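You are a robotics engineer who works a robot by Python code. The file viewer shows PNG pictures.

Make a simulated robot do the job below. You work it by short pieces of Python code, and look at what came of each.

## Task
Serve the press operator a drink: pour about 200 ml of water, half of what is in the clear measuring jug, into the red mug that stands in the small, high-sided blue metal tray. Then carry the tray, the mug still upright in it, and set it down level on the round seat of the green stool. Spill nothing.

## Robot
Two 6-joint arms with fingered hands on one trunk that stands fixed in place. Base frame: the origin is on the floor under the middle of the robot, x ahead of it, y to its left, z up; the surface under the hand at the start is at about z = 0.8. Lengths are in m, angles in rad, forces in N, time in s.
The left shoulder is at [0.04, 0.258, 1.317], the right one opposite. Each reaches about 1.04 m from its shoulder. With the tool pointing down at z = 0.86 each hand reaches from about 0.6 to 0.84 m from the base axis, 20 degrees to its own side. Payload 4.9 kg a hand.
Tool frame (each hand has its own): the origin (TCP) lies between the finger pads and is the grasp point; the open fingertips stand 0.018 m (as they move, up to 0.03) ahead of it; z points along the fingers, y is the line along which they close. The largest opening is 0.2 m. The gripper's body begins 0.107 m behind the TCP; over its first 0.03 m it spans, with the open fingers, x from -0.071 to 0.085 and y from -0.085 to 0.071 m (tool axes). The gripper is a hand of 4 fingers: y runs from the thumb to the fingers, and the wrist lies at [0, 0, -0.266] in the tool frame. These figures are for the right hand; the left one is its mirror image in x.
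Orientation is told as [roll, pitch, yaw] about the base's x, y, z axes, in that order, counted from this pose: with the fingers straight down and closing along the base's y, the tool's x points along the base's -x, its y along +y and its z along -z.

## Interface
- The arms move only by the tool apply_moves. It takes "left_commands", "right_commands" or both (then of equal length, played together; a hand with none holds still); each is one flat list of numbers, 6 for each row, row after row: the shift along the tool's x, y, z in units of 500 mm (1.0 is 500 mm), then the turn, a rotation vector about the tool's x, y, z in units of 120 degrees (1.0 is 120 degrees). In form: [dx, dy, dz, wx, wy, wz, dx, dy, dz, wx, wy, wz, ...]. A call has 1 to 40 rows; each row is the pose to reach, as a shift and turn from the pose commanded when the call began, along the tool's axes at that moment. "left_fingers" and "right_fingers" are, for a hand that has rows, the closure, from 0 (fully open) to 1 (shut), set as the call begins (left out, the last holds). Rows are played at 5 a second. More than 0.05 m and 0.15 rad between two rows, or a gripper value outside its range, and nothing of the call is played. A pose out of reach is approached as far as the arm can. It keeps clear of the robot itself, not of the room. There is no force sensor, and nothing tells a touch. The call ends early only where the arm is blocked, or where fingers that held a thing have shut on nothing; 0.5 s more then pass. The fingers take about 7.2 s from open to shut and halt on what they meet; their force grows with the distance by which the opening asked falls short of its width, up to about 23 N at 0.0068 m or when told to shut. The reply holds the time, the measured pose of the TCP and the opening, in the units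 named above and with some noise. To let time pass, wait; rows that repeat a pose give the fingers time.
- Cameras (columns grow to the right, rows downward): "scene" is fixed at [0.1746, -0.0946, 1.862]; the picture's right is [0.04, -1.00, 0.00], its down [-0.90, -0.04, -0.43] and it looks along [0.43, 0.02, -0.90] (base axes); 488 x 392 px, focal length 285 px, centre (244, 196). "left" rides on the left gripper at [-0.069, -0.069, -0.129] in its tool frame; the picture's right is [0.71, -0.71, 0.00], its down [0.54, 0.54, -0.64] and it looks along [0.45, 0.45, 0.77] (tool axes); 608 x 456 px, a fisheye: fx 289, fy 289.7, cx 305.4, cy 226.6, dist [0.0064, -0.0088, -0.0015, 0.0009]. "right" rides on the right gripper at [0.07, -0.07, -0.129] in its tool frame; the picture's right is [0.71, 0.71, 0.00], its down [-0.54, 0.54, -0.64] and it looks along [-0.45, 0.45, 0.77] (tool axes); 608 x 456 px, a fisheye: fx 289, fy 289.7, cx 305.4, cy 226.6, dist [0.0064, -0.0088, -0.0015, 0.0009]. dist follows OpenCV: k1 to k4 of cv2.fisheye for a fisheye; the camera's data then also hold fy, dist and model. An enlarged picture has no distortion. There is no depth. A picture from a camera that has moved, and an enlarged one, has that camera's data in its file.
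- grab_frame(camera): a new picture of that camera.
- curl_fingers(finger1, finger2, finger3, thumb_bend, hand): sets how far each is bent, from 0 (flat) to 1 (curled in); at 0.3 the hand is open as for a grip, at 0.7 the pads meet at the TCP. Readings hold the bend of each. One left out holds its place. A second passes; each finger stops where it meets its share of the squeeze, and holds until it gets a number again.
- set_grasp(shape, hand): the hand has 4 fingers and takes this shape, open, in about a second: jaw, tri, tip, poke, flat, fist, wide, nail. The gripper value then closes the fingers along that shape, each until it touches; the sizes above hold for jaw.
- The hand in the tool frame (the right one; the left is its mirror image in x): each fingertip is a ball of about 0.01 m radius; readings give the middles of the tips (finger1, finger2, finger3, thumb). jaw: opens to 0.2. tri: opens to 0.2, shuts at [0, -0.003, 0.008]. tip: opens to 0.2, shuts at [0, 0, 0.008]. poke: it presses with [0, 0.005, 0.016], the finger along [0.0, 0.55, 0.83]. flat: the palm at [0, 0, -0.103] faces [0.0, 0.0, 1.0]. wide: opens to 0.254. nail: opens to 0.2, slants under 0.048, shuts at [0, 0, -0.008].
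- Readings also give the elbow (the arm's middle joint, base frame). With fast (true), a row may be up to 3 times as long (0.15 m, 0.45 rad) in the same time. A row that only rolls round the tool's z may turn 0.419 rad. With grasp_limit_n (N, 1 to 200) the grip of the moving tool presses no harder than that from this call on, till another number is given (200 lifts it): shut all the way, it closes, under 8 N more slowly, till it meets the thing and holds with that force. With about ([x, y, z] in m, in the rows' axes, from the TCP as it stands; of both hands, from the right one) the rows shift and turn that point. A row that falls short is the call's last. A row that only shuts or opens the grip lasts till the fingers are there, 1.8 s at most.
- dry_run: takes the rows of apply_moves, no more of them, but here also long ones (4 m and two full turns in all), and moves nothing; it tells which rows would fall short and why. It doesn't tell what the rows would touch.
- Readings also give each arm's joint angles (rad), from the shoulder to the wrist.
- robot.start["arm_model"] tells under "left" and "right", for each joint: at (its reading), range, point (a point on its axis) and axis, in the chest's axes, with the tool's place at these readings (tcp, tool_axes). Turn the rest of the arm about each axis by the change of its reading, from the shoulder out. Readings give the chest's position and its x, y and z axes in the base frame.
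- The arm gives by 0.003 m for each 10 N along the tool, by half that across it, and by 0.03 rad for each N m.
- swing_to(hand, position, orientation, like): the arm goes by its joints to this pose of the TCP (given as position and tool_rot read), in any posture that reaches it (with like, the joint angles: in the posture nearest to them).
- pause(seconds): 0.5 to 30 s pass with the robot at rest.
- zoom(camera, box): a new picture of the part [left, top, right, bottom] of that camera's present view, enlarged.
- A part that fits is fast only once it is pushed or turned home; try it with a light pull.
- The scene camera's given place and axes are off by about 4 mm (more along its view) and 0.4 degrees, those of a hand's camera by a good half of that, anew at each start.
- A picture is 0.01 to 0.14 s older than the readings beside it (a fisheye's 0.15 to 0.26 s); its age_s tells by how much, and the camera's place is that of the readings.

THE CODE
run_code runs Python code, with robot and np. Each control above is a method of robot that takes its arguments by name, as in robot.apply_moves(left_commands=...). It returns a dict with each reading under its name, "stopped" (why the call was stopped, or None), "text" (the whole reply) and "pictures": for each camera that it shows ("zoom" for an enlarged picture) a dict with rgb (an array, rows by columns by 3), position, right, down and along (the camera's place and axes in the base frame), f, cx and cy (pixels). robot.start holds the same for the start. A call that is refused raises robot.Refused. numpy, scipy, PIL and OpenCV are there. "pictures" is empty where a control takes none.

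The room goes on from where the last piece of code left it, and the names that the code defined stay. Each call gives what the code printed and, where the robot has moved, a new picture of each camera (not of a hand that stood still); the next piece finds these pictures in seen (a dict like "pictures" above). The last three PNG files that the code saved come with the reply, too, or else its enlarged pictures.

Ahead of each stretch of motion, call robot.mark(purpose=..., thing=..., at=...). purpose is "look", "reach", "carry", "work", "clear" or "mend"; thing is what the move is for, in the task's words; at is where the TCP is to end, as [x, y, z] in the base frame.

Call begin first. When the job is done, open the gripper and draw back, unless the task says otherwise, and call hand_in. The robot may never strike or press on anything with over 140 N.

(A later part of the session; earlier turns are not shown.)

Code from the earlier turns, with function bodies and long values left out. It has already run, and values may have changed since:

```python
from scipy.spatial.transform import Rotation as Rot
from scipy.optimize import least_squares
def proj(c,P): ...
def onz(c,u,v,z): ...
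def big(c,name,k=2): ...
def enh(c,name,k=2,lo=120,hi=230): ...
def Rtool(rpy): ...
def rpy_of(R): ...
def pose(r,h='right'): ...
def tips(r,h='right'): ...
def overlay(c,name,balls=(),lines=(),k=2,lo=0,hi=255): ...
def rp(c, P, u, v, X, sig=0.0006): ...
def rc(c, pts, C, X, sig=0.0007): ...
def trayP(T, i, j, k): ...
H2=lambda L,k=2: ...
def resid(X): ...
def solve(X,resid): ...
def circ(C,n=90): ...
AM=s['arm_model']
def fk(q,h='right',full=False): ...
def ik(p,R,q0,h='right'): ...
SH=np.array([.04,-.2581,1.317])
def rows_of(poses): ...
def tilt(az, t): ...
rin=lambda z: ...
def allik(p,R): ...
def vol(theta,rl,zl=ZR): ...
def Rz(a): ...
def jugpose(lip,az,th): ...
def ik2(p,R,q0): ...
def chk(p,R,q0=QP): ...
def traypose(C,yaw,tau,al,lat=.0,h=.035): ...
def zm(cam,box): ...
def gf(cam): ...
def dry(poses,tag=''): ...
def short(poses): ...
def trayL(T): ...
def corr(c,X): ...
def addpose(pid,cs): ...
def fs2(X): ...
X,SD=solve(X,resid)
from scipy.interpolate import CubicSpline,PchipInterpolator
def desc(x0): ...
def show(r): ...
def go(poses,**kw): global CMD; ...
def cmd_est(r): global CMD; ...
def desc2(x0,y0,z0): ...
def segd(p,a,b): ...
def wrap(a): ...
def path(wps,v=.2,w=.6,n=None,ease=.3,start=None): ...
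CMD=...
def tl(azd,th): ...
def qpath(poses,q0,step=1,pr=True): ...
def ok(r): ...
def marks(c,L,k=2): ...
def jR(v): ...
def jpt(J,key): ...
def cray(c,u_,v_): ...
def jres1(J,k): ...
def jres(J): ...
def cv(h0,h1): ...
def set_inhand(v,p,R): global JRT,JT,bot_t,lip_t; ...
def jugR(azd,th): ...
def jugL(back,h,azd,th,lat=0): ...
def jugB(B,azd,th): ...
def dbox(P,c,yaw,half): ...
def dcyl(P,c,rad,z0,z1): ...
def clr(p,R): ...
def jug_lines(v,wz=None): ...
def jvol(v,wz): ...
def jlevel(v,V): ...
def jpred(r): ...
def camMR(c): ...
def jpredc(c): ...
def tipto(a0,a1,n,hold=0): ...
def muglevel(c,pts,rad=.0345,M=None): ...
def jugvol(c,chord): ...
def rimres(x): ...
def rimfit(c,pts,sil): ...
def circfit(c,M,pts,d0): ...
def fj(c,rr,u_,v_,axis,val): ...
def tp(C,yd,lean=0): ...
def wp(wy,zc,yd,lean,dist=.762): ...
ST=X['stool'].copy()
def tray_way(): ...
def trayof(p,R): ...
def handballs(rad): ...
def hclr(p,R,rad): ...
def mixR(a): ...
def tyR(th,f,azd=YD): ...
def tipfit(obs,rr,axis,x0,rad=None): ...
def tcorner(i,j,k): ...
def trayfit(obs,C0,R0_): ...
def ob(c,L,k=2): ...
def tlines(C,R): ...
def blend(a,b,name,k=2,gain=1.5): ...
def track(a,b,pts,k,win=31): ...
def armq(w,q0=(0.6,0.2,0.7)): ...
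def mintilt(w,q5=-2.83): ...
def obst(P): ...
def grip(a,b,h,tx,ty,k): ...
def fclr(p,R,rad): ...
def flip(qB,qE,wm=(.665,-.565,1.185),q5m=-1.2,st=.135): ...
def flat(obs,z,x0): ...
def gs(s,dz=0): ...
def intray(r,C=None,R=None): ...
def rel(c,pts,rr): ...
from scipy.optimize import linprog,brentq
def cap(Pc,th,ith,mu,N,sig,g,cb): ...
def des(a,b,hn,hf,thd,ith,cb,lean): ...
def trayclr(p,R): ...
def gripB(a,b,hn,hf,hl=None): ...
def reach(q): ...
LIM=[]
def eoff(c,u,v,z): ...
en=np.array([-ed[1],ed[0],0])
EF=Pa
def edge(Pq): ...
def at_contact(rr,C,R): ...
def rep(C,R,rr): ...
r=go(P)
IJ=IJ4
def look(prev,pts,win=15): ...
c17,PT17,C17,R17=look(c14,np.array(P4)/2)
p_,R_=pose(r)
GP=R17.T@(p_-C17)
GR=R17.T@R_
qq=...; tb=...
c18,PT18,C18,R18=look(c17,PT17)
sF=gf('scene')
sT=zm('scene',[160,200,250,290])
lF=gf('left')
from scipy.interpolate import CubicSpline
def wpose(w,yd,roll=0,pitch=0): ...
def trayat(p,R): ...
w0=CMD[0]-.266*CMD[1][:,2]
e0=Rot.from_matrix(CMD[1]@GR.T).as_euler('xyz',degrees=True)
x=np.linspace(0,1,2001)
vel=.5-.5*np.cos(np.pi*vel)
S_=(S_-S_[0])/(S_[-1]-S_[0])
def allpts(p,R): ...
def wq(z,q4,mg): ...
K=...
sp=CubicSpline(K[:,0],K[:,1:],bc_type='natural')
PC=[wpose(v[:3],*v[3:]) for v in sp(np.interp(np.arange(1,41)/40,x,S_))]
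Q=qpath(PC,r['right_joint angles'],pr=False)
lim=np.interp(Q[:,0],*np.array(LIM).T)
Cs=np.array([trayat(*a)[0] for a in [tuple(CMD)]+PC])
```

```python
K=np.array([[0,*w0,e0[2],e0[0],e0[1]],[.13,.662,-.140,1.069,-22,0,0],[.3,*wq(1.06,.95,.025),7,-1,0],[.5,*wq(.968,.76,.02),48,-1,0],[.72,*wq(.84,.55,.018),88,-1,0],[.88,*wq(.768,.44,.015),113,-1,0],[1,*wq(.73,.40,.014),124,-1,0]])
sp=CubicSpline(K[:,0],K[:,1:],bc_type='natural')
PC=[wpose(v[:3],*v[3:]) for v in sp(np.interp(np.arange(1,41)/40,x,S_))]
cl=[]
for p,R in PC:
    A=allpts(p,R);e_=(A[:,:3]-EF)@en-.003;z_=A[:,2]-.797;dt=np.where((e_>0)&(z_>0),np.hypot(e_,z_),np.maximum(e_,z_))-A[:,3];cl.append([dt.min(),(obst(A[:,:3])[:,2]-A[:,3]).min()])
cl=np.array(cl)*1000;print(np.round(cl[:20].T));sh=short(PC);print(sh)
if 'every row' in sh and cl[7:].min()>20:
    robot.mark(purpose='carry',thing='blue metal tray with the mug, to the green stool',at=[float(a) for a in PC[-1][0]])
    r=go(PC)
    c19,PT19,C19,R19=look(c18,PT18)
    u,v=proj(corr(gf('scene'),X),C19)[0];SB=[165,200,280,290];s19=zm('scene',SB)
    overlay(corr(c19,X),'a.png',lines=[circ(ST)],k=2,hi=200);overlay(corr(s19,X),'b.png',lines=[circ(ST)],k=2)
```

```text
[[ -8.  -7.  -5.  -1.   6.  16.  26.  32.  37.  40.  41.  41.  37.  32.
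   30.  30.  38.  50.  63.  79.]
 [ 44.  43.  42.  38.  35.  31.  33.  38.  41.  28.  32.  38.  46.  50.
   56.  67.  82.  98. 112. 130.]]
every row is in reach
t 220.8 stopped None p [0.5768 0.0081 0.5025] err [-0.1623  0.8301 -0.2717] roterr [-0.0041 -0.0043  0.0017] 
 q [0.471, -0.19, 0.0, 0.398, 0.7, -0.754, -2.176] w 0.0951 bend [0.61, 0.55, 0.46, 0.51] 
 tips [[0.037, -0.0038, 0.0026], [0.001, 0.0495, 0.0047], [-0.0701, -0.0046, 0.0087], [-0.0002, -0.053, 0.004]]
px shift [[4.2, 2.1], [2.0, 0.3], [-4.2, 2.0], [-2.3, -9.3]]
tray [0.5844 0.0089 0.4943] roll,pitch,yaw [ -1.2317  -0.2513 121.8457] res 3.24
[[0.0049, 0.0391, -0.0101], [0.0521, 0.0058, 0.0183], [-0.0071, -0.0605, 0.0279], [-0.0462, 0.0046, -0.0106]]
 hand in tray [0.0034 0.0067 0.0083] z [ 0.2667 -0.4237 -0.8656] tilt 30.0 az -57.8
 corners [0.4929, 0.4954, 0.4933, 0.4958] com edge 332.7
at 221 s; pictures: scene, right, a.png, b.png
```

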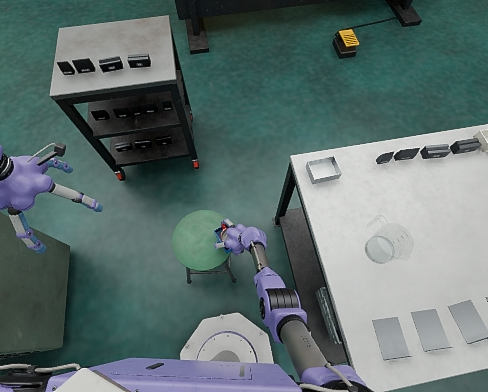

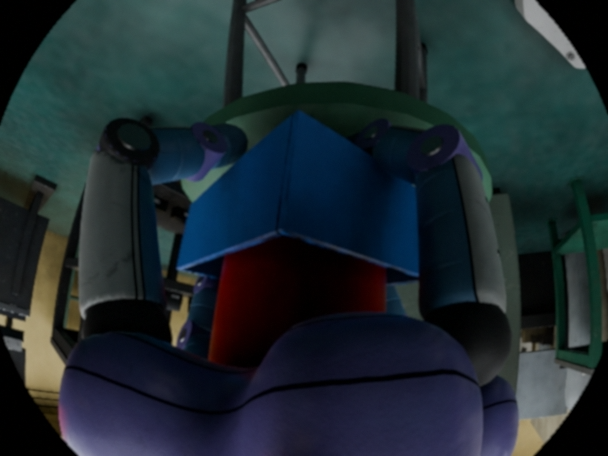

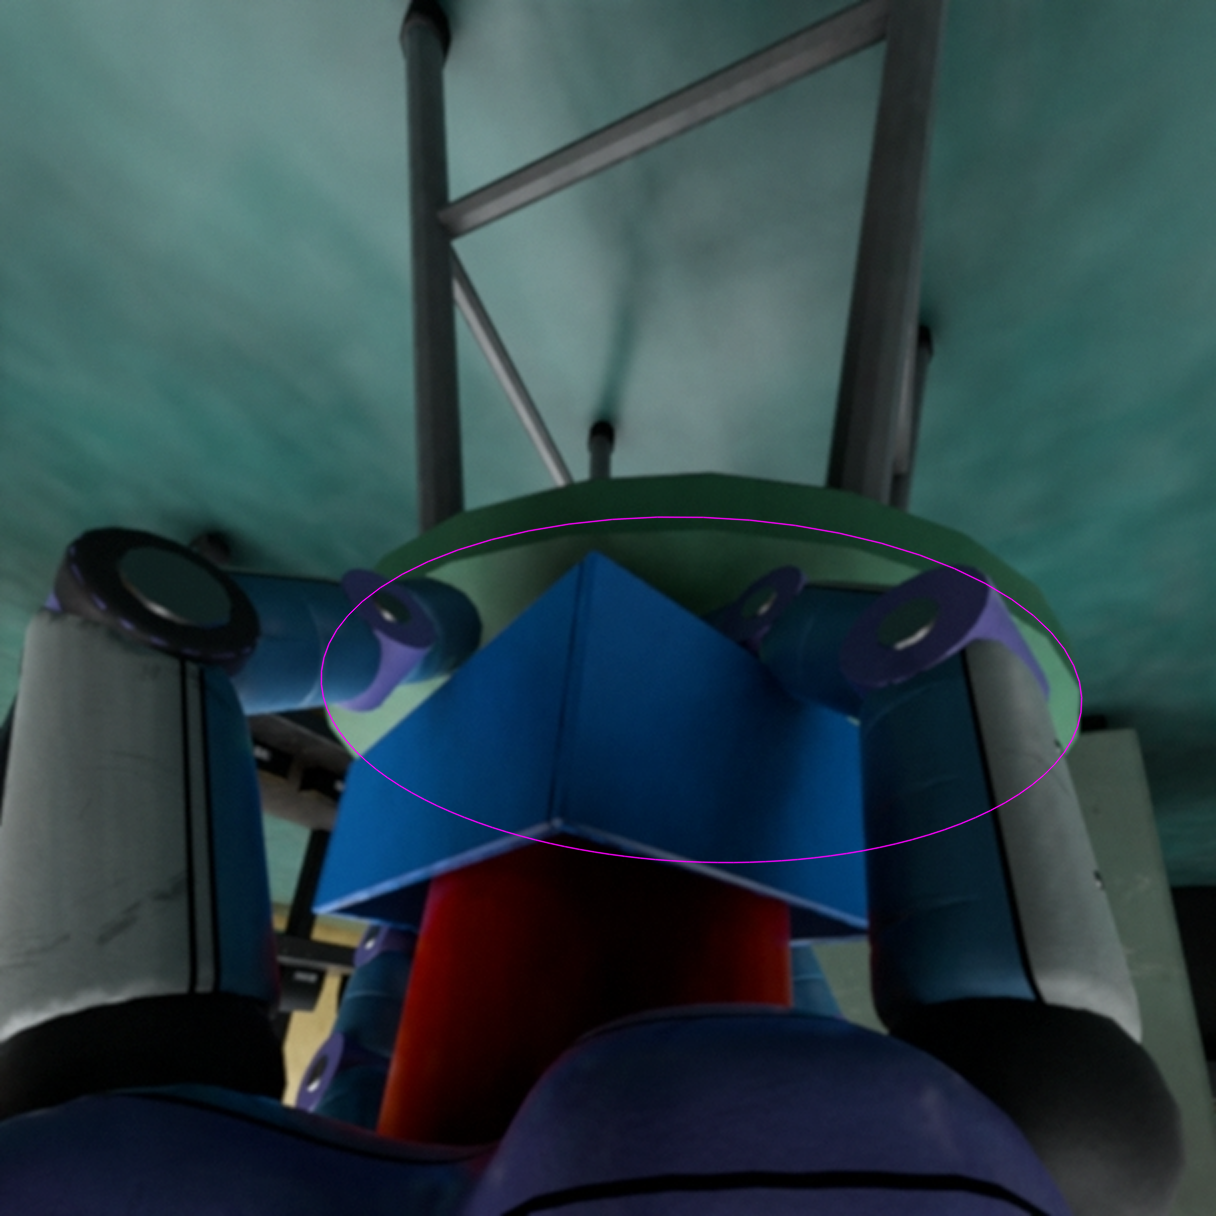

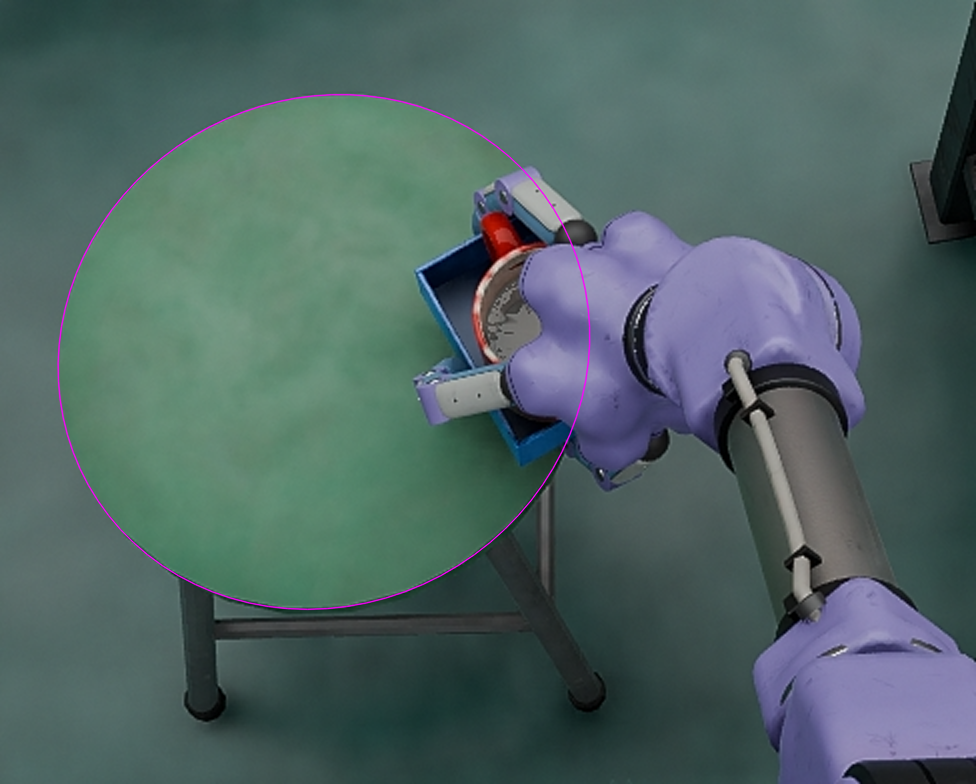

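```python
from scipy.ndimage import map_coordinates,gaussian_filter
def edgepts(c,S,angs,span,ch=1,sign=-1):
    cc=corr(c,X);g=gaussian_filter(c['rgb'][...,ch].astype(float),.8);out=[];c0=proj(cc,S[:3])[0]
    for a in angs:
        f=lambda t:proj(cc,S[:3]+S[3]*np.array([np.cos(t),np.sin(t),0]))[0];q=f(a);t=f(a+.01)-q;n=np.array([t[1],-t[0]]);n/=np.linalg.norm(n);n*=np.sign(n@(q-c0))
        s=np.arange(-span,span,.1);v=map_coordinates(g,[(q[1]+s*n[1])-.5,(q[0]+s*n[0])-.5],order=3);k=np.argmax(sign*np.gradient(v));out.append(q+s[k]*n)
    return np.array(out)
ps=edgepts(sT,ST,np.linspace(0,2*np.pi,36,endpoint=False),4)
ph=edgepts(c19,ST+[0,0,.004,0],np.radians([-72,-76,-80,-84,-96,-100,-104,-108,-112,-116,-120,-124]),7);print(np.round(ph*2))
ph=np.vstack([ph,np.array([(1040,630),(1075,680),(1079,715),(1062,748),(326,712),(350,752)])/2])
def sres(x):
    return np.r_[[np.linalg.norm(onz(corr(sT,X),*q,x[2])[:2]-x[:2])-x[3] for q in ps],[np.linalg.norm(onz(corr(c19,X),*q,x[2])[:2]-x[:2])-x[3] for q in ph]]*1000
f=least_squares(sres,ST,x_scale=.001,loss='soft_l1');print(f.x,np.round(f.fun,1));ST2=f.x
PT19=np.array([(594,549),(558,817),(353,762),(312,912)])/2
o19=[(c19,*q,k) for q,k in zip(PT19,IJ)];os19=ob(s19,[(415,268,(1,-1,1)),(521,447,(1,1,1)),(520,466,(1,1,0))])
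for o in(o19,[o19[i] for i in(0,1,3)]+os19):
    C19,R19=trayfit(o,*trayat(*pose(r)));rep(C19,R19,r)
overlay(corr(c19,X),'a.png',lines=[circ(ST2)]+tlines(C19,R19),k=2,hi=130)
s20=zm('scene',[205,212,260,256]);overlay(corr(s20,X),'b.png',lines=[circ(ST2)]+tlines(C19,R19),k=2,hi=220)
```

```text
[[394. 587.]
 [425. 588.]
 [448. 564.]
 [481. 555.]
 [599. 534.]
 [643. 533.]
 [689. 530.]
 [735. 533.]
 [781. 539.]
 [826. 544.]
 [868. 553.]
 [907. 566.]]
[0.5895 0.1365 0.4476 0.159 ] [-0.3  0.6  0.1 -0.3 -0.2  0.1  0.4 -0.2 -0.3  0.4  1.  -1.9 -0.1  0.
 -0.1  0.1  0.2  0.1  0.5  0.9  0.4  0.1  0.1  0.7  0.6 -0.1 -0.4  0.1
  0.9 -0.2 -0.4 -0.4  0.3  0.  -0.  -0.2  1.  -3.8  0.8 -0.   0.1 -0.5
  0.1 -0.1 -0.5 -0.1  0.  -0.6  0.4 -0.4 -1.1 -3.8 -0.   0.2]
tray [0.5792 0.0042 0.4971] roll,pitch,yaw [ -0.4894  -1.0605 123.5038] res 0.69
[[0.0068, 0.0319, -0.0135], [0.0535, -0.0023, 0.0147], [-0.0075, -0.0668, 0.026], [-0.0453, -0.0011, -0.0128]]
 hand in tray [ 0.0047 -0.0002  0.0053] z [ 0.2417 -0.4425 -0.8636] tilt 30.3 az -61.4
 corners [0.4957, 0.4968, 0.4974, 0.4984] com edge 328.7
tray [0.5791 0.0053 0.498 ] roll,pitch,yaw [ -1.2059  -2.0987 123.5931] res 0.94
[[0.0057, 0.0326, -0.0142], [0.0528, -0.002, 0.0127], [-0.0081, -0.0665, 0.0244], [-0.0465, -0.0003, -0.0129]]
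 hand in tray [0.0038 0.0003 0.0043] z [ 0.2253 -0.432  -0.8733] tilt 29.2 az -62.5
 corners [0.4951, 0.4977, 0.4984, 0.5009] com edge 328.9
at 223 s; pictures: a.png, b.png
```

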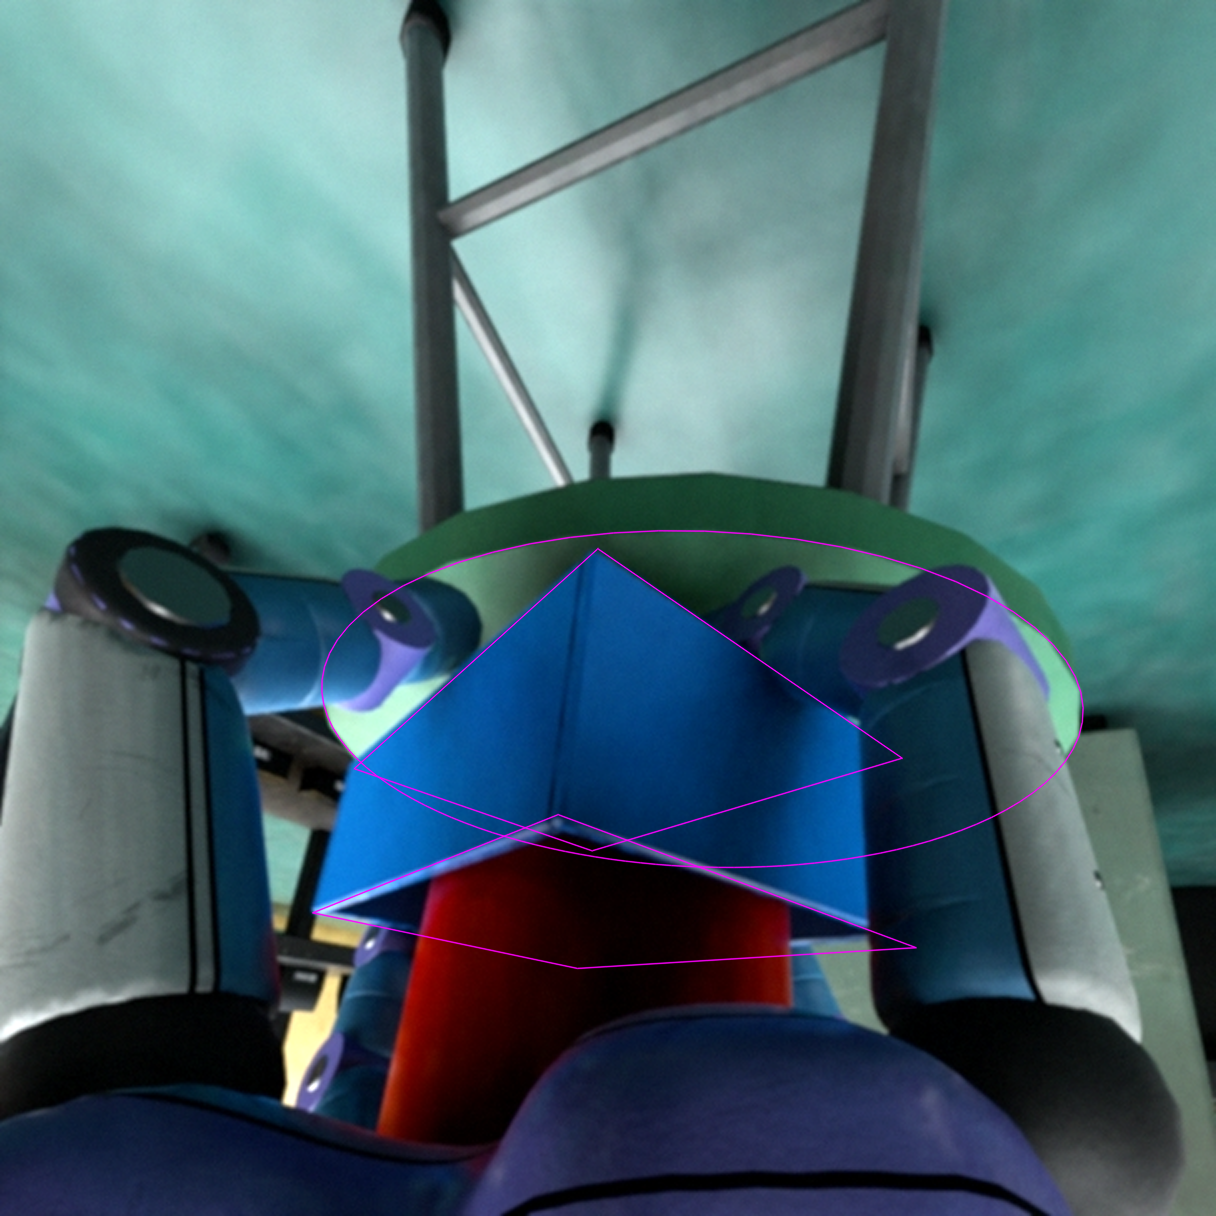

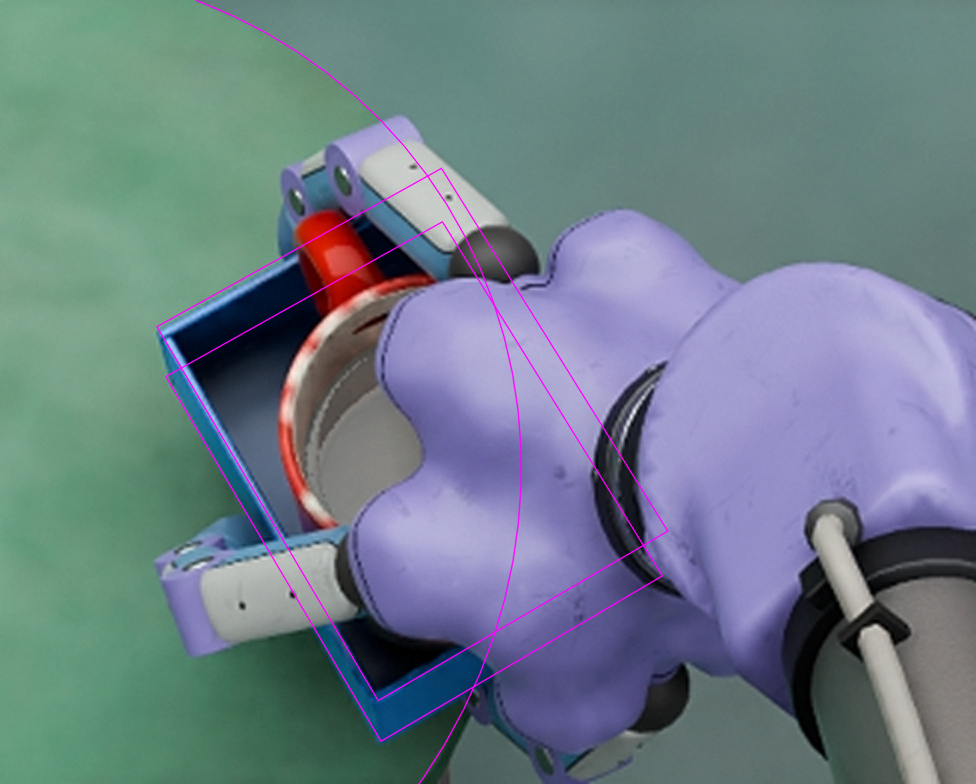

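```python
ST=ST2.copy()
Ca,Ra=trayfit(o19,*trayat(*pose(r)));Cm=(Ca+C19)/2;Rm=Rot.from_matrix([Ra,R19]).mean().as_matrix()
p_,R_=pose(r);GP=Rm.T@(p_-Cm);GR=Rm.T@R_;TIP=np.array(r['right_fingertips'])+[0,0,.003]
def dd(Pq): return np.round(np.linalg.norm(np.array(Pq)[...,:2]-ST[:2],axis=-1),4)
for yd in(112,117,122,127,132):
    zw=(GP-.266*GR[:,2])[2]+ST[2]-.0005
    w=wq(zw,.31,.005);L=wpose(w,yd);C,R=trayat(*L);tp_=L[0]+TIP@L[1].T
    print(yd,w,'com',dd(C+R@[0,.011,0]),'tips',dd(tp_)[[0,3]],'corners',dd([C+R@tcorner(i,j,0) for i,j in((-1,1),(-1,-1),(1,1),(1,-1))]))
zs=CMD[0][2]-.266*CMD[1][2,2];e0=Rot.from_matrix(CMD[1]@GR.T).as_euler('xyz',degrees=True);print(e0)
fs=np.interp(np.arange(1,17)/16,x,S_);fs=1-(1-fs)**1.25
PL=[wpose(wq(zs+(zw-zs)*f,.40-.09*f,.014-.009*f),e0[2]+(122-e0[2])*f,e0[0]*(1-f),e0[1]*(1-f)) for f in fs]
print(short(PL))
for p,R in PL:
    C,Rt=trayat(p,R);tp_=p+TIP@R.T;print(np.round(C,3),'tip gap',np.round((dcyl(tp_,ST[:2],ST[3],.3,ST[2])-.0115)*1000)[[0,3]],'links',round(min((dcyl(allpts(p,R)[98:,:3],ST[:2],ST[3],.3,ST[2])-allpts(p,R)[98:,3]))*1000))
```

```text
tray [0.5792 0.0042 0.4971] roll,pitch,yaw [ -0.4894  -1.0605 123.5038] res 0.69
112 [ 0.4585 -0.1215  0.6829] com 0.1738 tips [0.1826 0.2036] corners [0.2398 0.1819 0.1839 0.0971]
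117 [ 0.4585 -0.1215  0.6829] com 0.1708 tips [0.1822 0.1955] corners [0.2371 0.1675 0.19   0.089 ]
122 [ 0.4585 -0.1215  0.6829] com 0.1694 tips [0.1832 0.1883] corners [0.235  0.1539 0.1971 0.0855]
127 [ 0.4585 -0.1215  0.6829] com 0.1694 tips [0.1854 0.1821] corners [0.2333 0.1414 0.205  0.0872]
132 [ 0.4585 -0.1215  0.6829] com 0.171 tips [0.1888 0.1771] corners [0.2322 0.1306 0.2136 0.0937]
[ -0.773   -1.9101 123.4444]
every row is in reach
[0.579 0.004 0.498] tip gap [22. 23.] links 20
[0.578 0.003 0.496] tip gap [20. 22.] links 19
[0.574 0.003 0.492] tip gap [17. 19.] links 15
[0.57  0.001 0.487] tip gap [12. 15.] links 10
[ 0.565 -0.     0.482] tip gap [ 7. 12.] links 5
[ 0.56  -0.001  0.478] tip gap [2. 9.] links 0
[ 0.555 -0.003  0.473] tip gap [-2.  8.] links -4
[ 0.55  -0.004  0.468] tip gap [-3.  8.] links -8
[ 0.546 -0.005  0.464] tip gap [-1.  9.] links -5
[ 0.541 -0.007  0.46 ] tip gap [ 2. 11.] links -2
[ 0.537 -0.008  0.456] tip gap [ 5. 13.] links 1
[ 0.533 -0.009  0.452] tip gap [ 8. 15.] links 4
[ 0.529 -0.01   0.449] tip gap [11. 16.] links 1
[ 0.527 -0.011  0.448] tip gap [12. 17.] links -1
[ 0.527 -0.011  0.447] tip gap [13. 18.] links -2
[ 0.527 -0.011  0.447] tip gap [13. 18.] links -2
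at 225 s; pictures: scene
```

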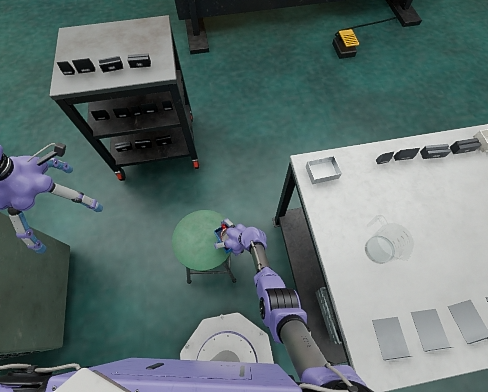

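```python
Rf=Rot.from_euler('xyz',[1.2,-.5,124],degrees=True).as_matrix();zw=(Rf@(GP-.266*GR[:,2]))[2]+ST[2]+.0012
fs=np.interp(np.arange(1,19)/18,x,S_);fs=1-(1-fs)**1.25
mgf=PchipInterpolator([0,.3,.55,.8,1],[.014,.021,.023,.015,.005])
PL=[wpose(wq(zs+(zw-zs)*f,.40-.09*f,float(mgf(f))),e0[2]+(124-e0[2])*f,e0[0]*(1-f)+1.2*f,e0[1]*(1-f)-.5*f) for f in fs]
gap=np.array([(dcyl(p+TIP@R.T,ST[:2],ST[3],.3,ST[2])-.0115)*1000 for p,R in PL]);print(np.round(gap.T));sh=short(PL);print(sh)
def state(C,R):
    print(' d: com',dd(C+R@[0,.011,.038]),'centre',dd(C),'tips',dd(tips(r)),'tip z',np.round((tips(r)[:,2]-ST[2])*1000,1),'corner z',[round(float((C+R@tcorner(i,j,0))[2]-ST[2])*1000,1) for i,j in((-1,1),(-1,-1),(1,1),(1,-1))])
if 'every row' in sh and gap[:,[0,3]].min()>5:
    robot.mark(purpose='carry',thing='blue metal tray with the mug, onto the seat of the green stool',at=[float(a) for a in PL[-1][0]])
    r=go(PL)
    C20,R20=trayat(*pose(r));state(C20,R20)
    c20=zm('right',[120,10,490,340]);SB=[200,222,262,272];s20=zm('scene',SB)
    overlay(corr(c20,X),'a.png',lines=[circ(ST)]+tlines(C20,R20),k=2,hi=130);overlay(corr(s20,X),'b.png',lines=[circ(ST)]+tlines(C20,R20),k=2,hi=220)
```

```text
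[[22. 21. 18. 14. 10.  7.  4.  4.  4.  5.  7.  8. 10. 11. 12. 13. 13. 13.]
 [51. 50. 48. 44. 39. 35. 30. 26. 22. 18. 15. 11.  8.  5.  3.  2.  1.  1.]
 [62. 61. 58. 54. 49. 45. 40. 36. 32. 28. 25. 21. 18. 15. 12. 11. 11. 11.]
 [23. 22. 21. 18. 16. 15. 14. 14. 15. 15. 15. 15. 15. 15. 15. 15. 14. 14.]]
every row is in reach
at 227 s; pictures: scene
```

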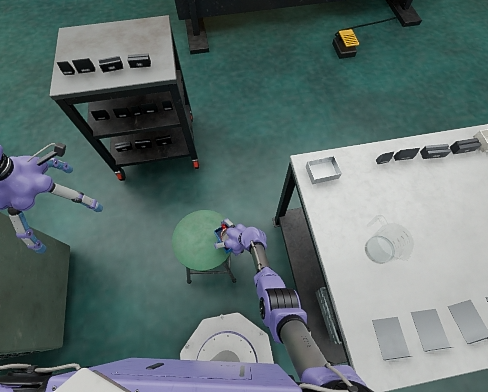

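```python
mgf=PchipInterpolator([0,.3,.55,.8,1],[.014,.026,.030,.018,.005])
PL=[wpose(wq(zs+(zw-zs)*f,.40-.09*f,float(mgf(f))),e0[2]+(124-e0[2])*f,e0[0]*(1-f)+1.2*f,e0[1]*(1-f)-.5*f) for f in fs]
gap=np.array([(dcyl(p+TIP@R.T,ST[:2],ST[3],.3,ST[2])-.0115)*1000 for p,R in PL]);print(np.round(gap.T[0]));sh=short(PL);print(sh)
if 'every row' in sh and gap[:,[0,3]].min()>5:
    robot.mark(purpose='carry',thing='blue metal tray with the mug, onto the seat of the green stool',at=[float(a) for a in PL[-1][0]])
    r=go(PL)
    C20,R20=trayat(*pose(r));state(C20,R20)
    c20=zm('right',[120,10,490,340]);SB=[200,222,262,272];s20=zm('scene',SB)
    overlay(corr(c20,X),'a.png',lines=[circ(ST)]+tlines(C20,R20),k=2,hi=130);overlay(corr(s20,X),'b.png',lines=[circ(ST)]+tlines(C20,R20),k=2,hi=220)
```

```text
[22. 21. 18. 14. 10.  8.  6.  7.  8.  9.  9. 10. 11. 12. 13. 13. 13. 13.]
every row is in reach
t 233.1 stopped None p [ 0.5313 -0.0056  0.4639] err [11.5944 -1.6022 10.2659] roterr [ 0.031  -0.0136 -0.0105] 
 q [0.405, -0.175, 0.0, 0.377, 0.75, -0.682, -2.292] w 0.0959 bend [0.63, 0.55, 0.45, 0.51] 
 tips [[0.0331, -0.0013, 0.0021], [-0.0051, 0.0475, 0.0041], [-0.0726, -0.005, 0.0078], [-0.0002, -0.053, 0.004]]
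 d: com 0.1657 centre 0.1558 tips [0.1761 0.1263 0.1159 0.1855] tip z [ 0.3 29.  38.5 -2.7] corner z [9.7, 10.6, 12.1, 13.0]
at 233 s; pictures: scene, right, a.png, b.png
```

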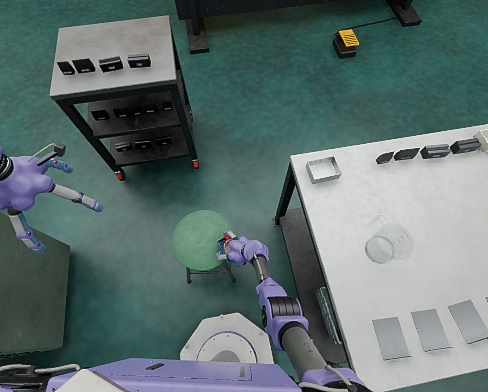

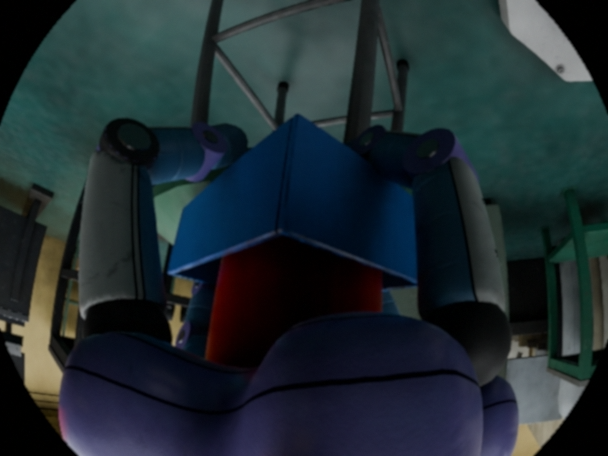

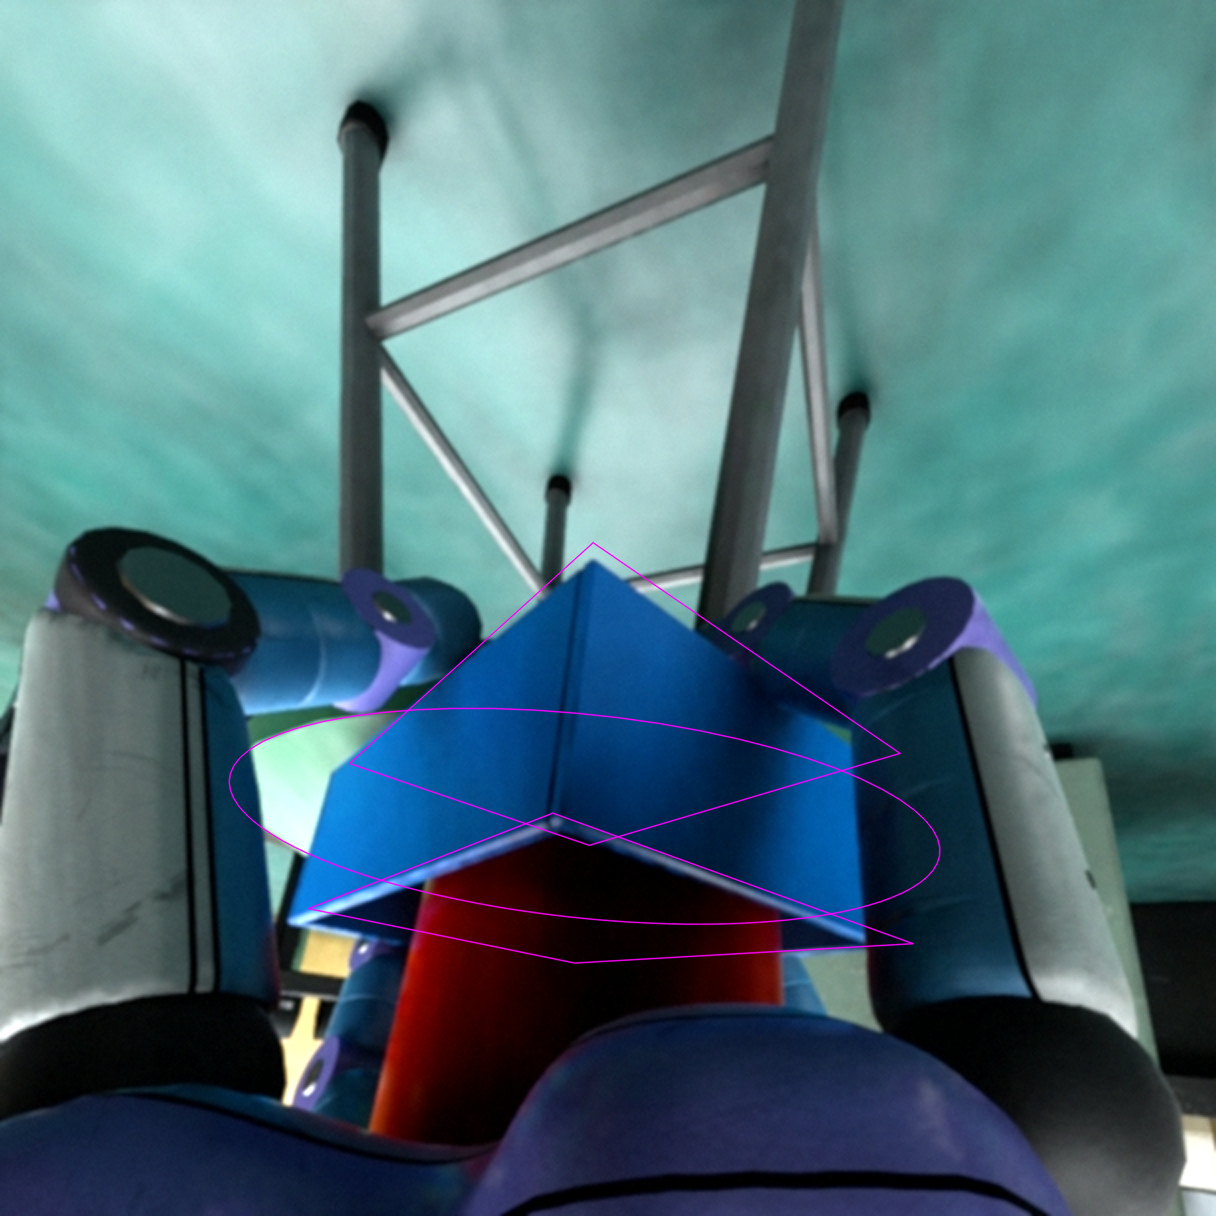

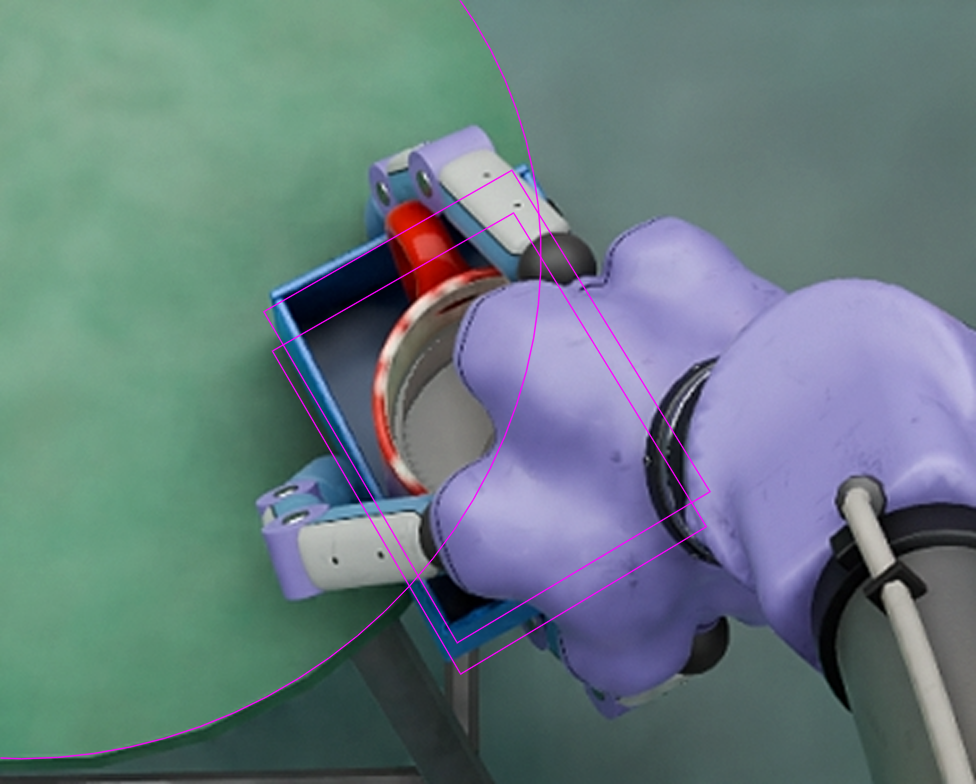

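```python
PT20=np.array([(592,559),(555,817),(332,772),(286,922)])/2
o20=[(c20,*q,k) for q,k in zip(PT20,IJ)];os20=ob(s20,[(271,296,(1,-1,1)),(527,165,(-1,-1,1)),(451,661,(1,1,0))])
for o in(o20,o20+os20):
    C20,R20=trayfit(o,*trayat(*pose(r)));rep(C20,R20,r);state(C20,R20)
c21=zm('right',[140,160,240,285]);overlay(corr(c21,X),'a.png',lines=[circ(ST)],k=2,hi=200)
c22=zm('right',[330,100,440,215]);overlay(corr(c22,X),'c.png',k=2,hi=90)
s21=zm('scene',[170,205,250,275]);overlay(corr(s21,X),'b.png',k=2,lo=40,hi=200)
print(corr(c20,X)['position'],corr(c19,X)['position'])
```

```text
tray [ 0.5376 -0.0077  0.462 ] roll,pitch,yaw [ -2.1625  -2.6176 120.974 ] res 0.48
[[0.0074, 0.0337, -0.0132], [0.0516, -0.0015, 0.0122], [-0.0045, -0.0655, 0.0219], [-0.0452, 0.0019, -0.015]]
 hand in tray [0.0051 0.0042 0.0019] z [ 0.236  -0.3993 -0.8859] tilt 27.6 az -59.4
 corners [0.4577, 0.4622, 0.4617, 0.4663] com edge 325.0
 d: com 0.1641 centre 0.1533 tips [0.1761 0.1263 0.1159 0.1855] tip z [ 0.3 29.  38.5 -2.7] corner z [10.1, 14.6, 14.2, 18.7]
tray [ 0.5362 -0.0093  0.4622] roll,pitch,yaw [ -1.9964  -2.2237 121.2424] res 0.91
[[0.0083, 0.0316, -0.0136], [0.0521, -0.0038, 0.0122], [-0.0043, -0.0674, 0.0217], [-0.0445, 0.0, -0.0157]]
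 hand in tray [0.0058 0.0022 0.0015] z [ 0.24   -0.4032 -0.8831] tilt 28.0 az -59.2
 corners [0.4584, 0.4626, 0.4619, 0.4661] com edge 323.9
 d: com 0.1659 centre 0.1553 tips [0.1761 0.1263 0.1159 0.1855] tip z [ 0.3 29.  38.5 -2.7] corner z [10.8, 15.0, 14.3, 18.5]
[ 0.4772 -0.1467  0.526 ] [ 0.5228 -0.1341  0.5636]
at 237 s; pictures: a.png, c.png, b.png
```

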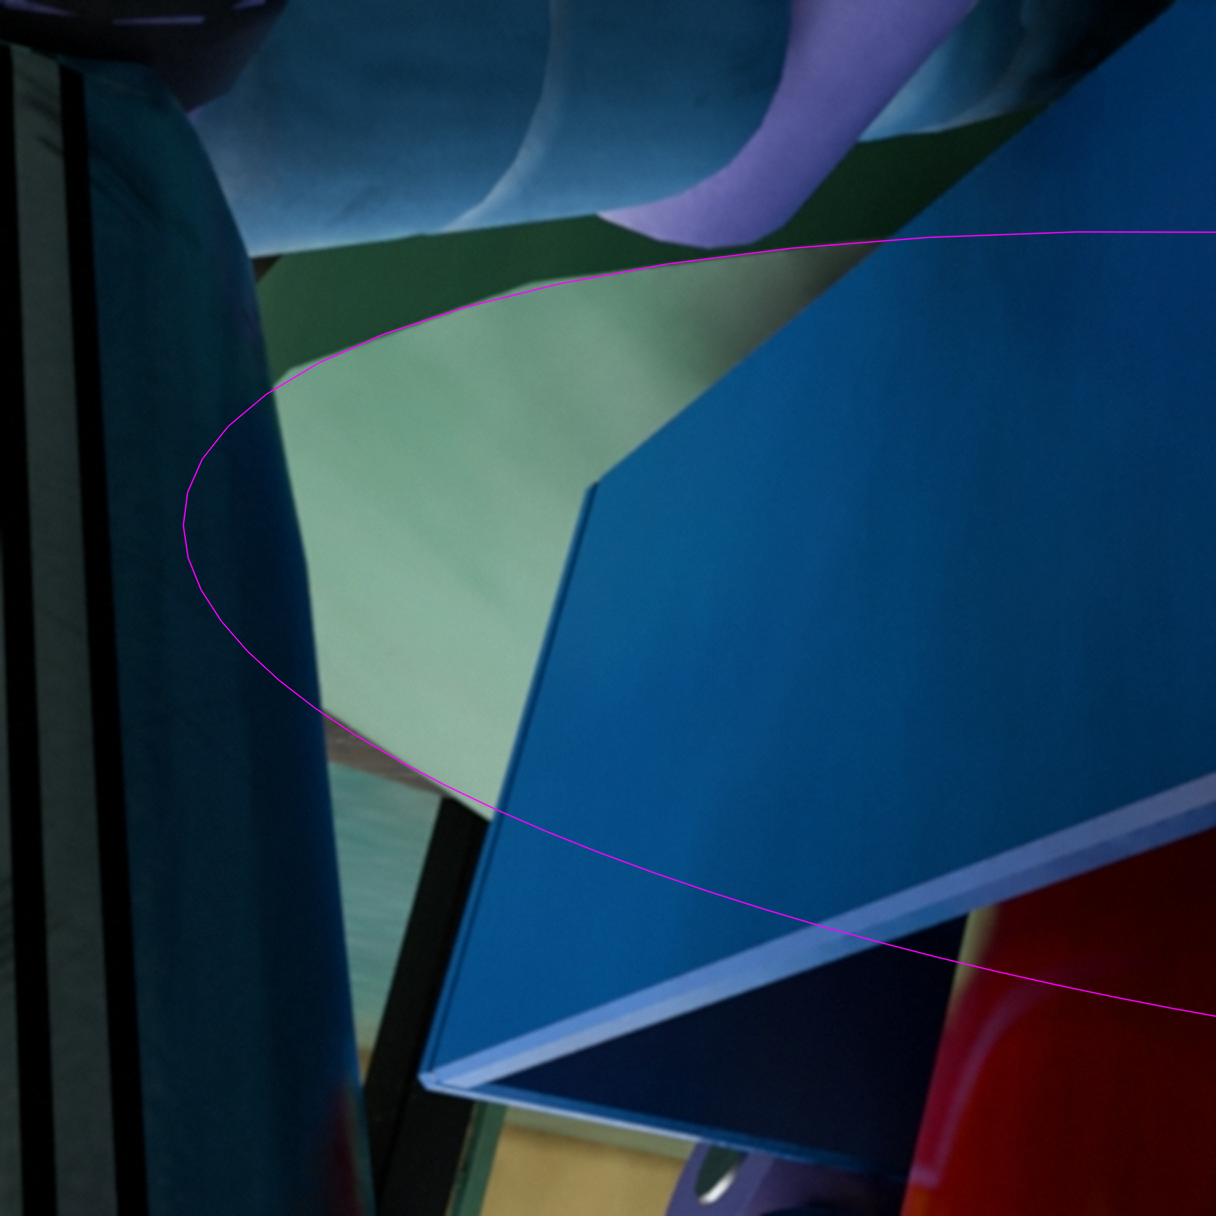

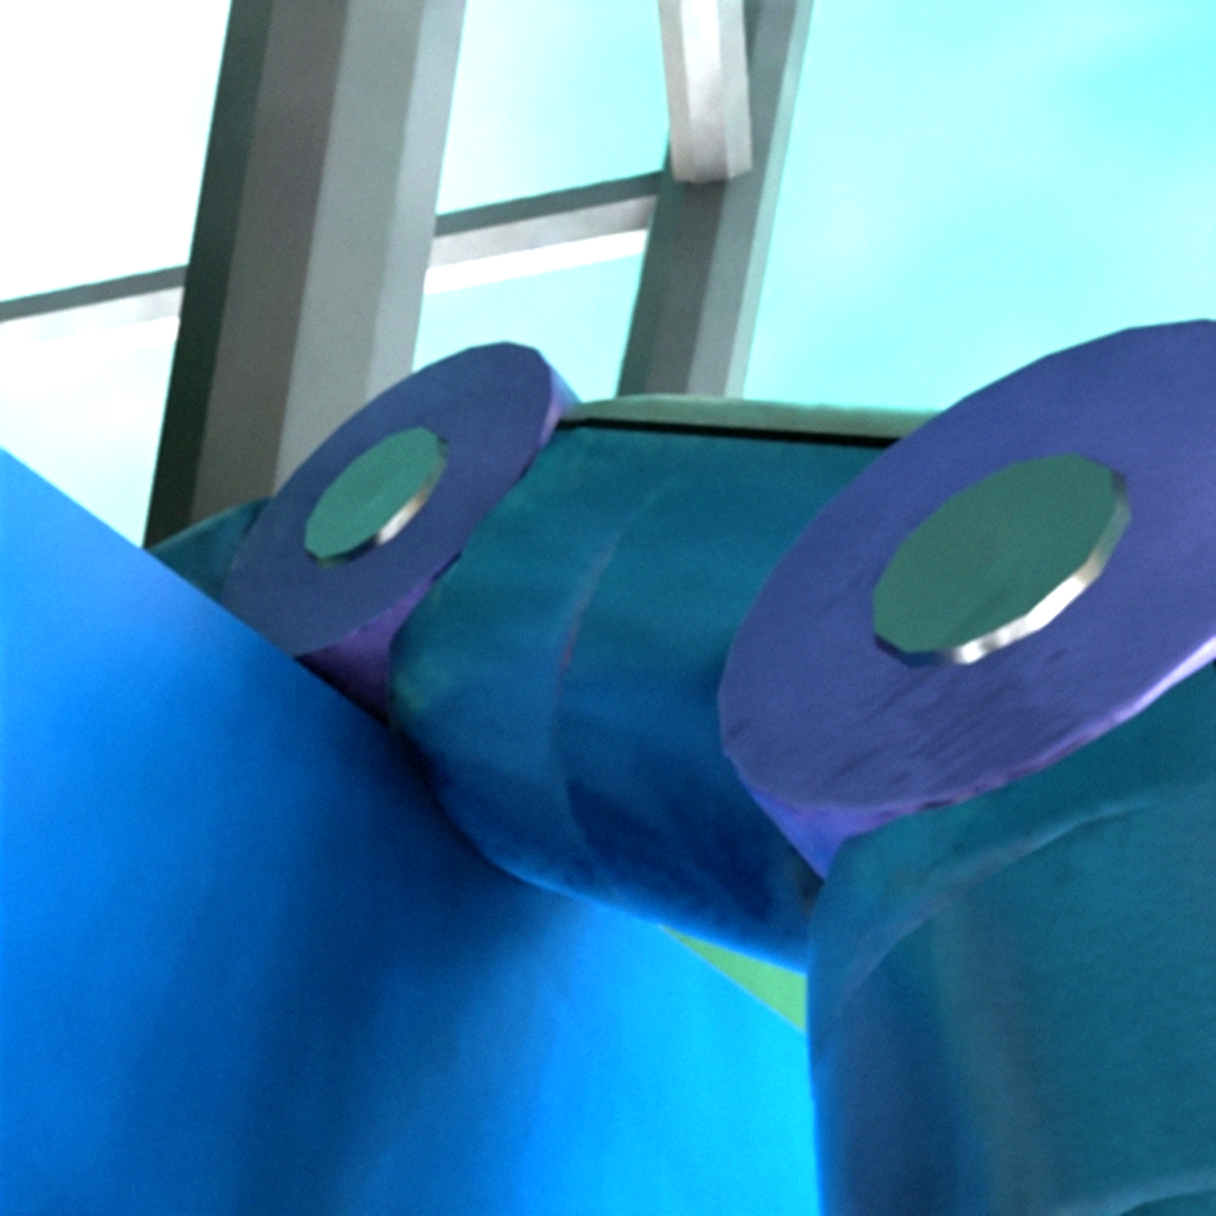

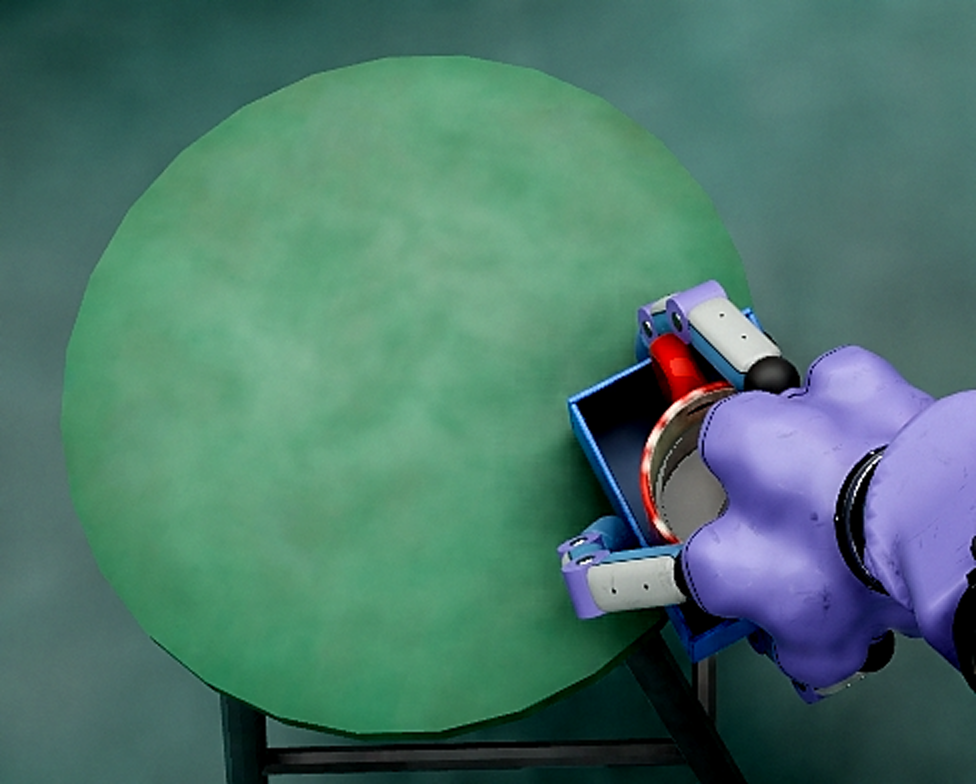

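```python
print(r['text'])
qc,e=ik2(*CMD,r['right_joint angles']);print(np.round(qc,4),np.round((np.array(r['right_joint angles'])-qc)*1000,1))
pf,Rf_=fk(r['right_joint angles']);print('fk-read',(pf-pose(r)[0])*1000,Rot.from_matrix(Rf_@pose(r)[1].T).as_rotvec())
g=robot.grab_frame(camera='right');print(g['text'][:900]);print(g['pictures']['right']['position'],c20['position'])
print(robot.dry_run(right_commands=[0]*6)['text'])
print('cmd tips',CMD[0]+np.array(r['right_fingertips'])@CMD[1].T)
Q=qpath(PL,[0.471,-0.19,0.0,0.398,0.7,-0.754,-2.176],step=2)
```

```text
t: 233.1
left_position: [0.4436, 0.4056, 1.1952]
left_tool_rot: [-0.001, -0.001, 0.002]
left_gripper_width: 0.1997
left_shape: jaw
left_bend: [0.3, 0.3, 0.3, 0.3]
left_fingertips: [[-0.1107, 0.0, 0.0078], [0.0003, 0.1094, 0.008], [0.1094, -0.0002, 0.0082], [-0.0005, -0.1098, 0.0083]]
left_joint angles: [-0.031, 2.384, 0.0, 2.061, -1.234, 1.412, -1.618]
left_elbow: [0.0801, 0.5167, 1.5863]
right_position: [0.5313, -0.0056, 0.4639]
right_tool_rot: [0.332, -0.432, 0.419]
right_gripper_width: 0.0959
right_shape: jaw
right_bend: [0.63, 0.55, 0.45, 0.51]
right_fingertips: [[0.0331, -0.0013, 0.0021], [-0.0051, 0.0475, 0.0041], [-0.0726, -0.005, 0.0078], [-0.0002, -0.053, 0.004]]
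right_joint angles: [0.405, -0.175, 0.0, 0.377, 0.75, -0.682, -2.292]
right_elbow: [0.2144, -0.1944, 0.9922]
right joints allow a turn about the tool's z of: [5.411, -0.698]
chest position: [-0.0007, -0.0002, 1.3164]
chest axes: [[1.0, -0.0001, 0.0005], [0.0001, 1.0, 0.0002], [-0.0005, -0.0002, 1.0]]
[ 0.4342 -0.1827  0.      0.2991  0.7003 -0.6348 -2.2907] [-29.2   7.7   0.   77.9  49.7 -47.2  -1.3]
fk-read [-0.5719  1.6459  0.5384] [ 0.0027 -0.0015  0.0007]
taken
[ 0.4786 -0.1463  0.5242] [ 0.4787 -0.1463  0.5242]
every row is in reach
right fingertips at the last pose, as now bent (base frame): [[0.494, -0.018, 0.439], [0.5, 0.039, 0.466], [0.585, 0.024, 0.474], [0.548, -0.045, 0.435]]
cmd tips [[ 0.4933 -0.0171  0.4383]
 [ 0.5004  0.0383  0.4653]
 [ 0.5843  0.0237  0.4741]
 [ 0.548  -0.0452  0.4355]]
0 [0.5768 0.0071 0.5026] [ 0.4743 -0.1886  0.      0.3933  0.7048 -0.7584 -2.176   0.      0.7687]
2 [0.5737 0.0032 0.4988] [ 0.4726 -0.1841  0.      0.3861  0.71   -0.7526 -2.1876  0.      0.769 ]
4 [ 0.5664 -0.0039  0.4905] [ 0.4683 -0.1759  0.      0.3706  0.7191 -0.7385 -2.2119  0.      0.7696]
6 [ 0.5581 -0.0095  0.4821] [ 0.4631 -0.17    0.      0.3546  0.7254 -0.7219 -2.2355  0.      0.7702]
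8 [ 0.5494 -0.013   0.4742] [ 0.4573 -0.1667  0.      0.3395  0.7285 -0.7041 -2.2565  0.      0.7707]
10 [ 0.5395 -0.0107  0.4669] [ 0.4497 -0.1712  0.      0.3253  0.7201 -0.6809 -2.2694  0.      0.7712]
12 [ 0.53   -0.0077  0.4603] [ 0.4423 -0.1765  0.      0.3124  0.7108 -0.6587 -2.2801  0.      0.7716]
14 [ 0.5222 -0.005   0.4552] [ 0.4362 -0.1811  0.      0.3023  0.7029 -0.6406 -2.2882  0.      0.7718]
16 [ 0.5198 -0.004   0.4537] [ 0.4343 -0.1826  0.      0.2992  0.7003 -0.6349 -2.2906  0.      0.7719]
min [ 0.4342 -0.1886  0.      0.2991  0.7003 -0.7584 -2.2907  0.      0.7687] 
max [ 0.4743 -0.1667  0.      0.3933  0.7285 -0.6348 -2.176   0.      0.7719]
at 239 s; pictures: scene
```

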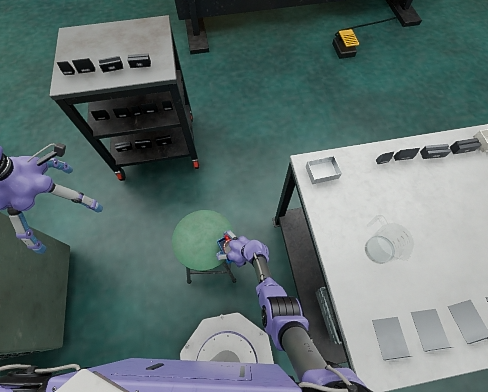

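```python
P=[PL[i] for i in(15,14,13,12,11,10)];P=path([PL[12],PL[10]],v=.025,ease=.4);print(short(P))
robot.mark(purpose='mend',thing='ease the blue metal tray off the seat',at=[float(a) for a in P[-1][0]])
r=go(P);print(r['chest position'],r['chest axes'])
lS=zm('left',[255,0,420,4]);overlay(corr(lS,X),'a.png',lines=[circ(ST)],k=2)
c23=zm('right',[120,10,490,340]);overlay(corr(c23,X),'b.png',lines=[circ(ST)],k=2,hi=150)
```

```text
every row is in reach
t 243.0 stopped None p [ 0.5383 -0.0106  0.4668] err [-1.1889  0.0863 -0.0935] roterr [0.0066 0.0051 0.0013] 
 q [0.454, -0.169, 0.0, 0.318, 0.733, -0.684, -2.278] w 0.095 bend [0.62, 0.55, 0.45, 0.51] 
 tips [[0.0338, -0.0015, 0.0032], [-0.0027, 0.0503, 0.0051], [-0.0717, -0.0024, 0.009], [-0.0002, -0.053, 0.004]]
[0.0005, 0.0008, 1.3167] [[1.0, 0.0, 0.0], [0.0, 1.0, 0.0], [0.0, 0.0, 1.0]]
at 244 s; pictures: scene, right, a.png, b.png
```

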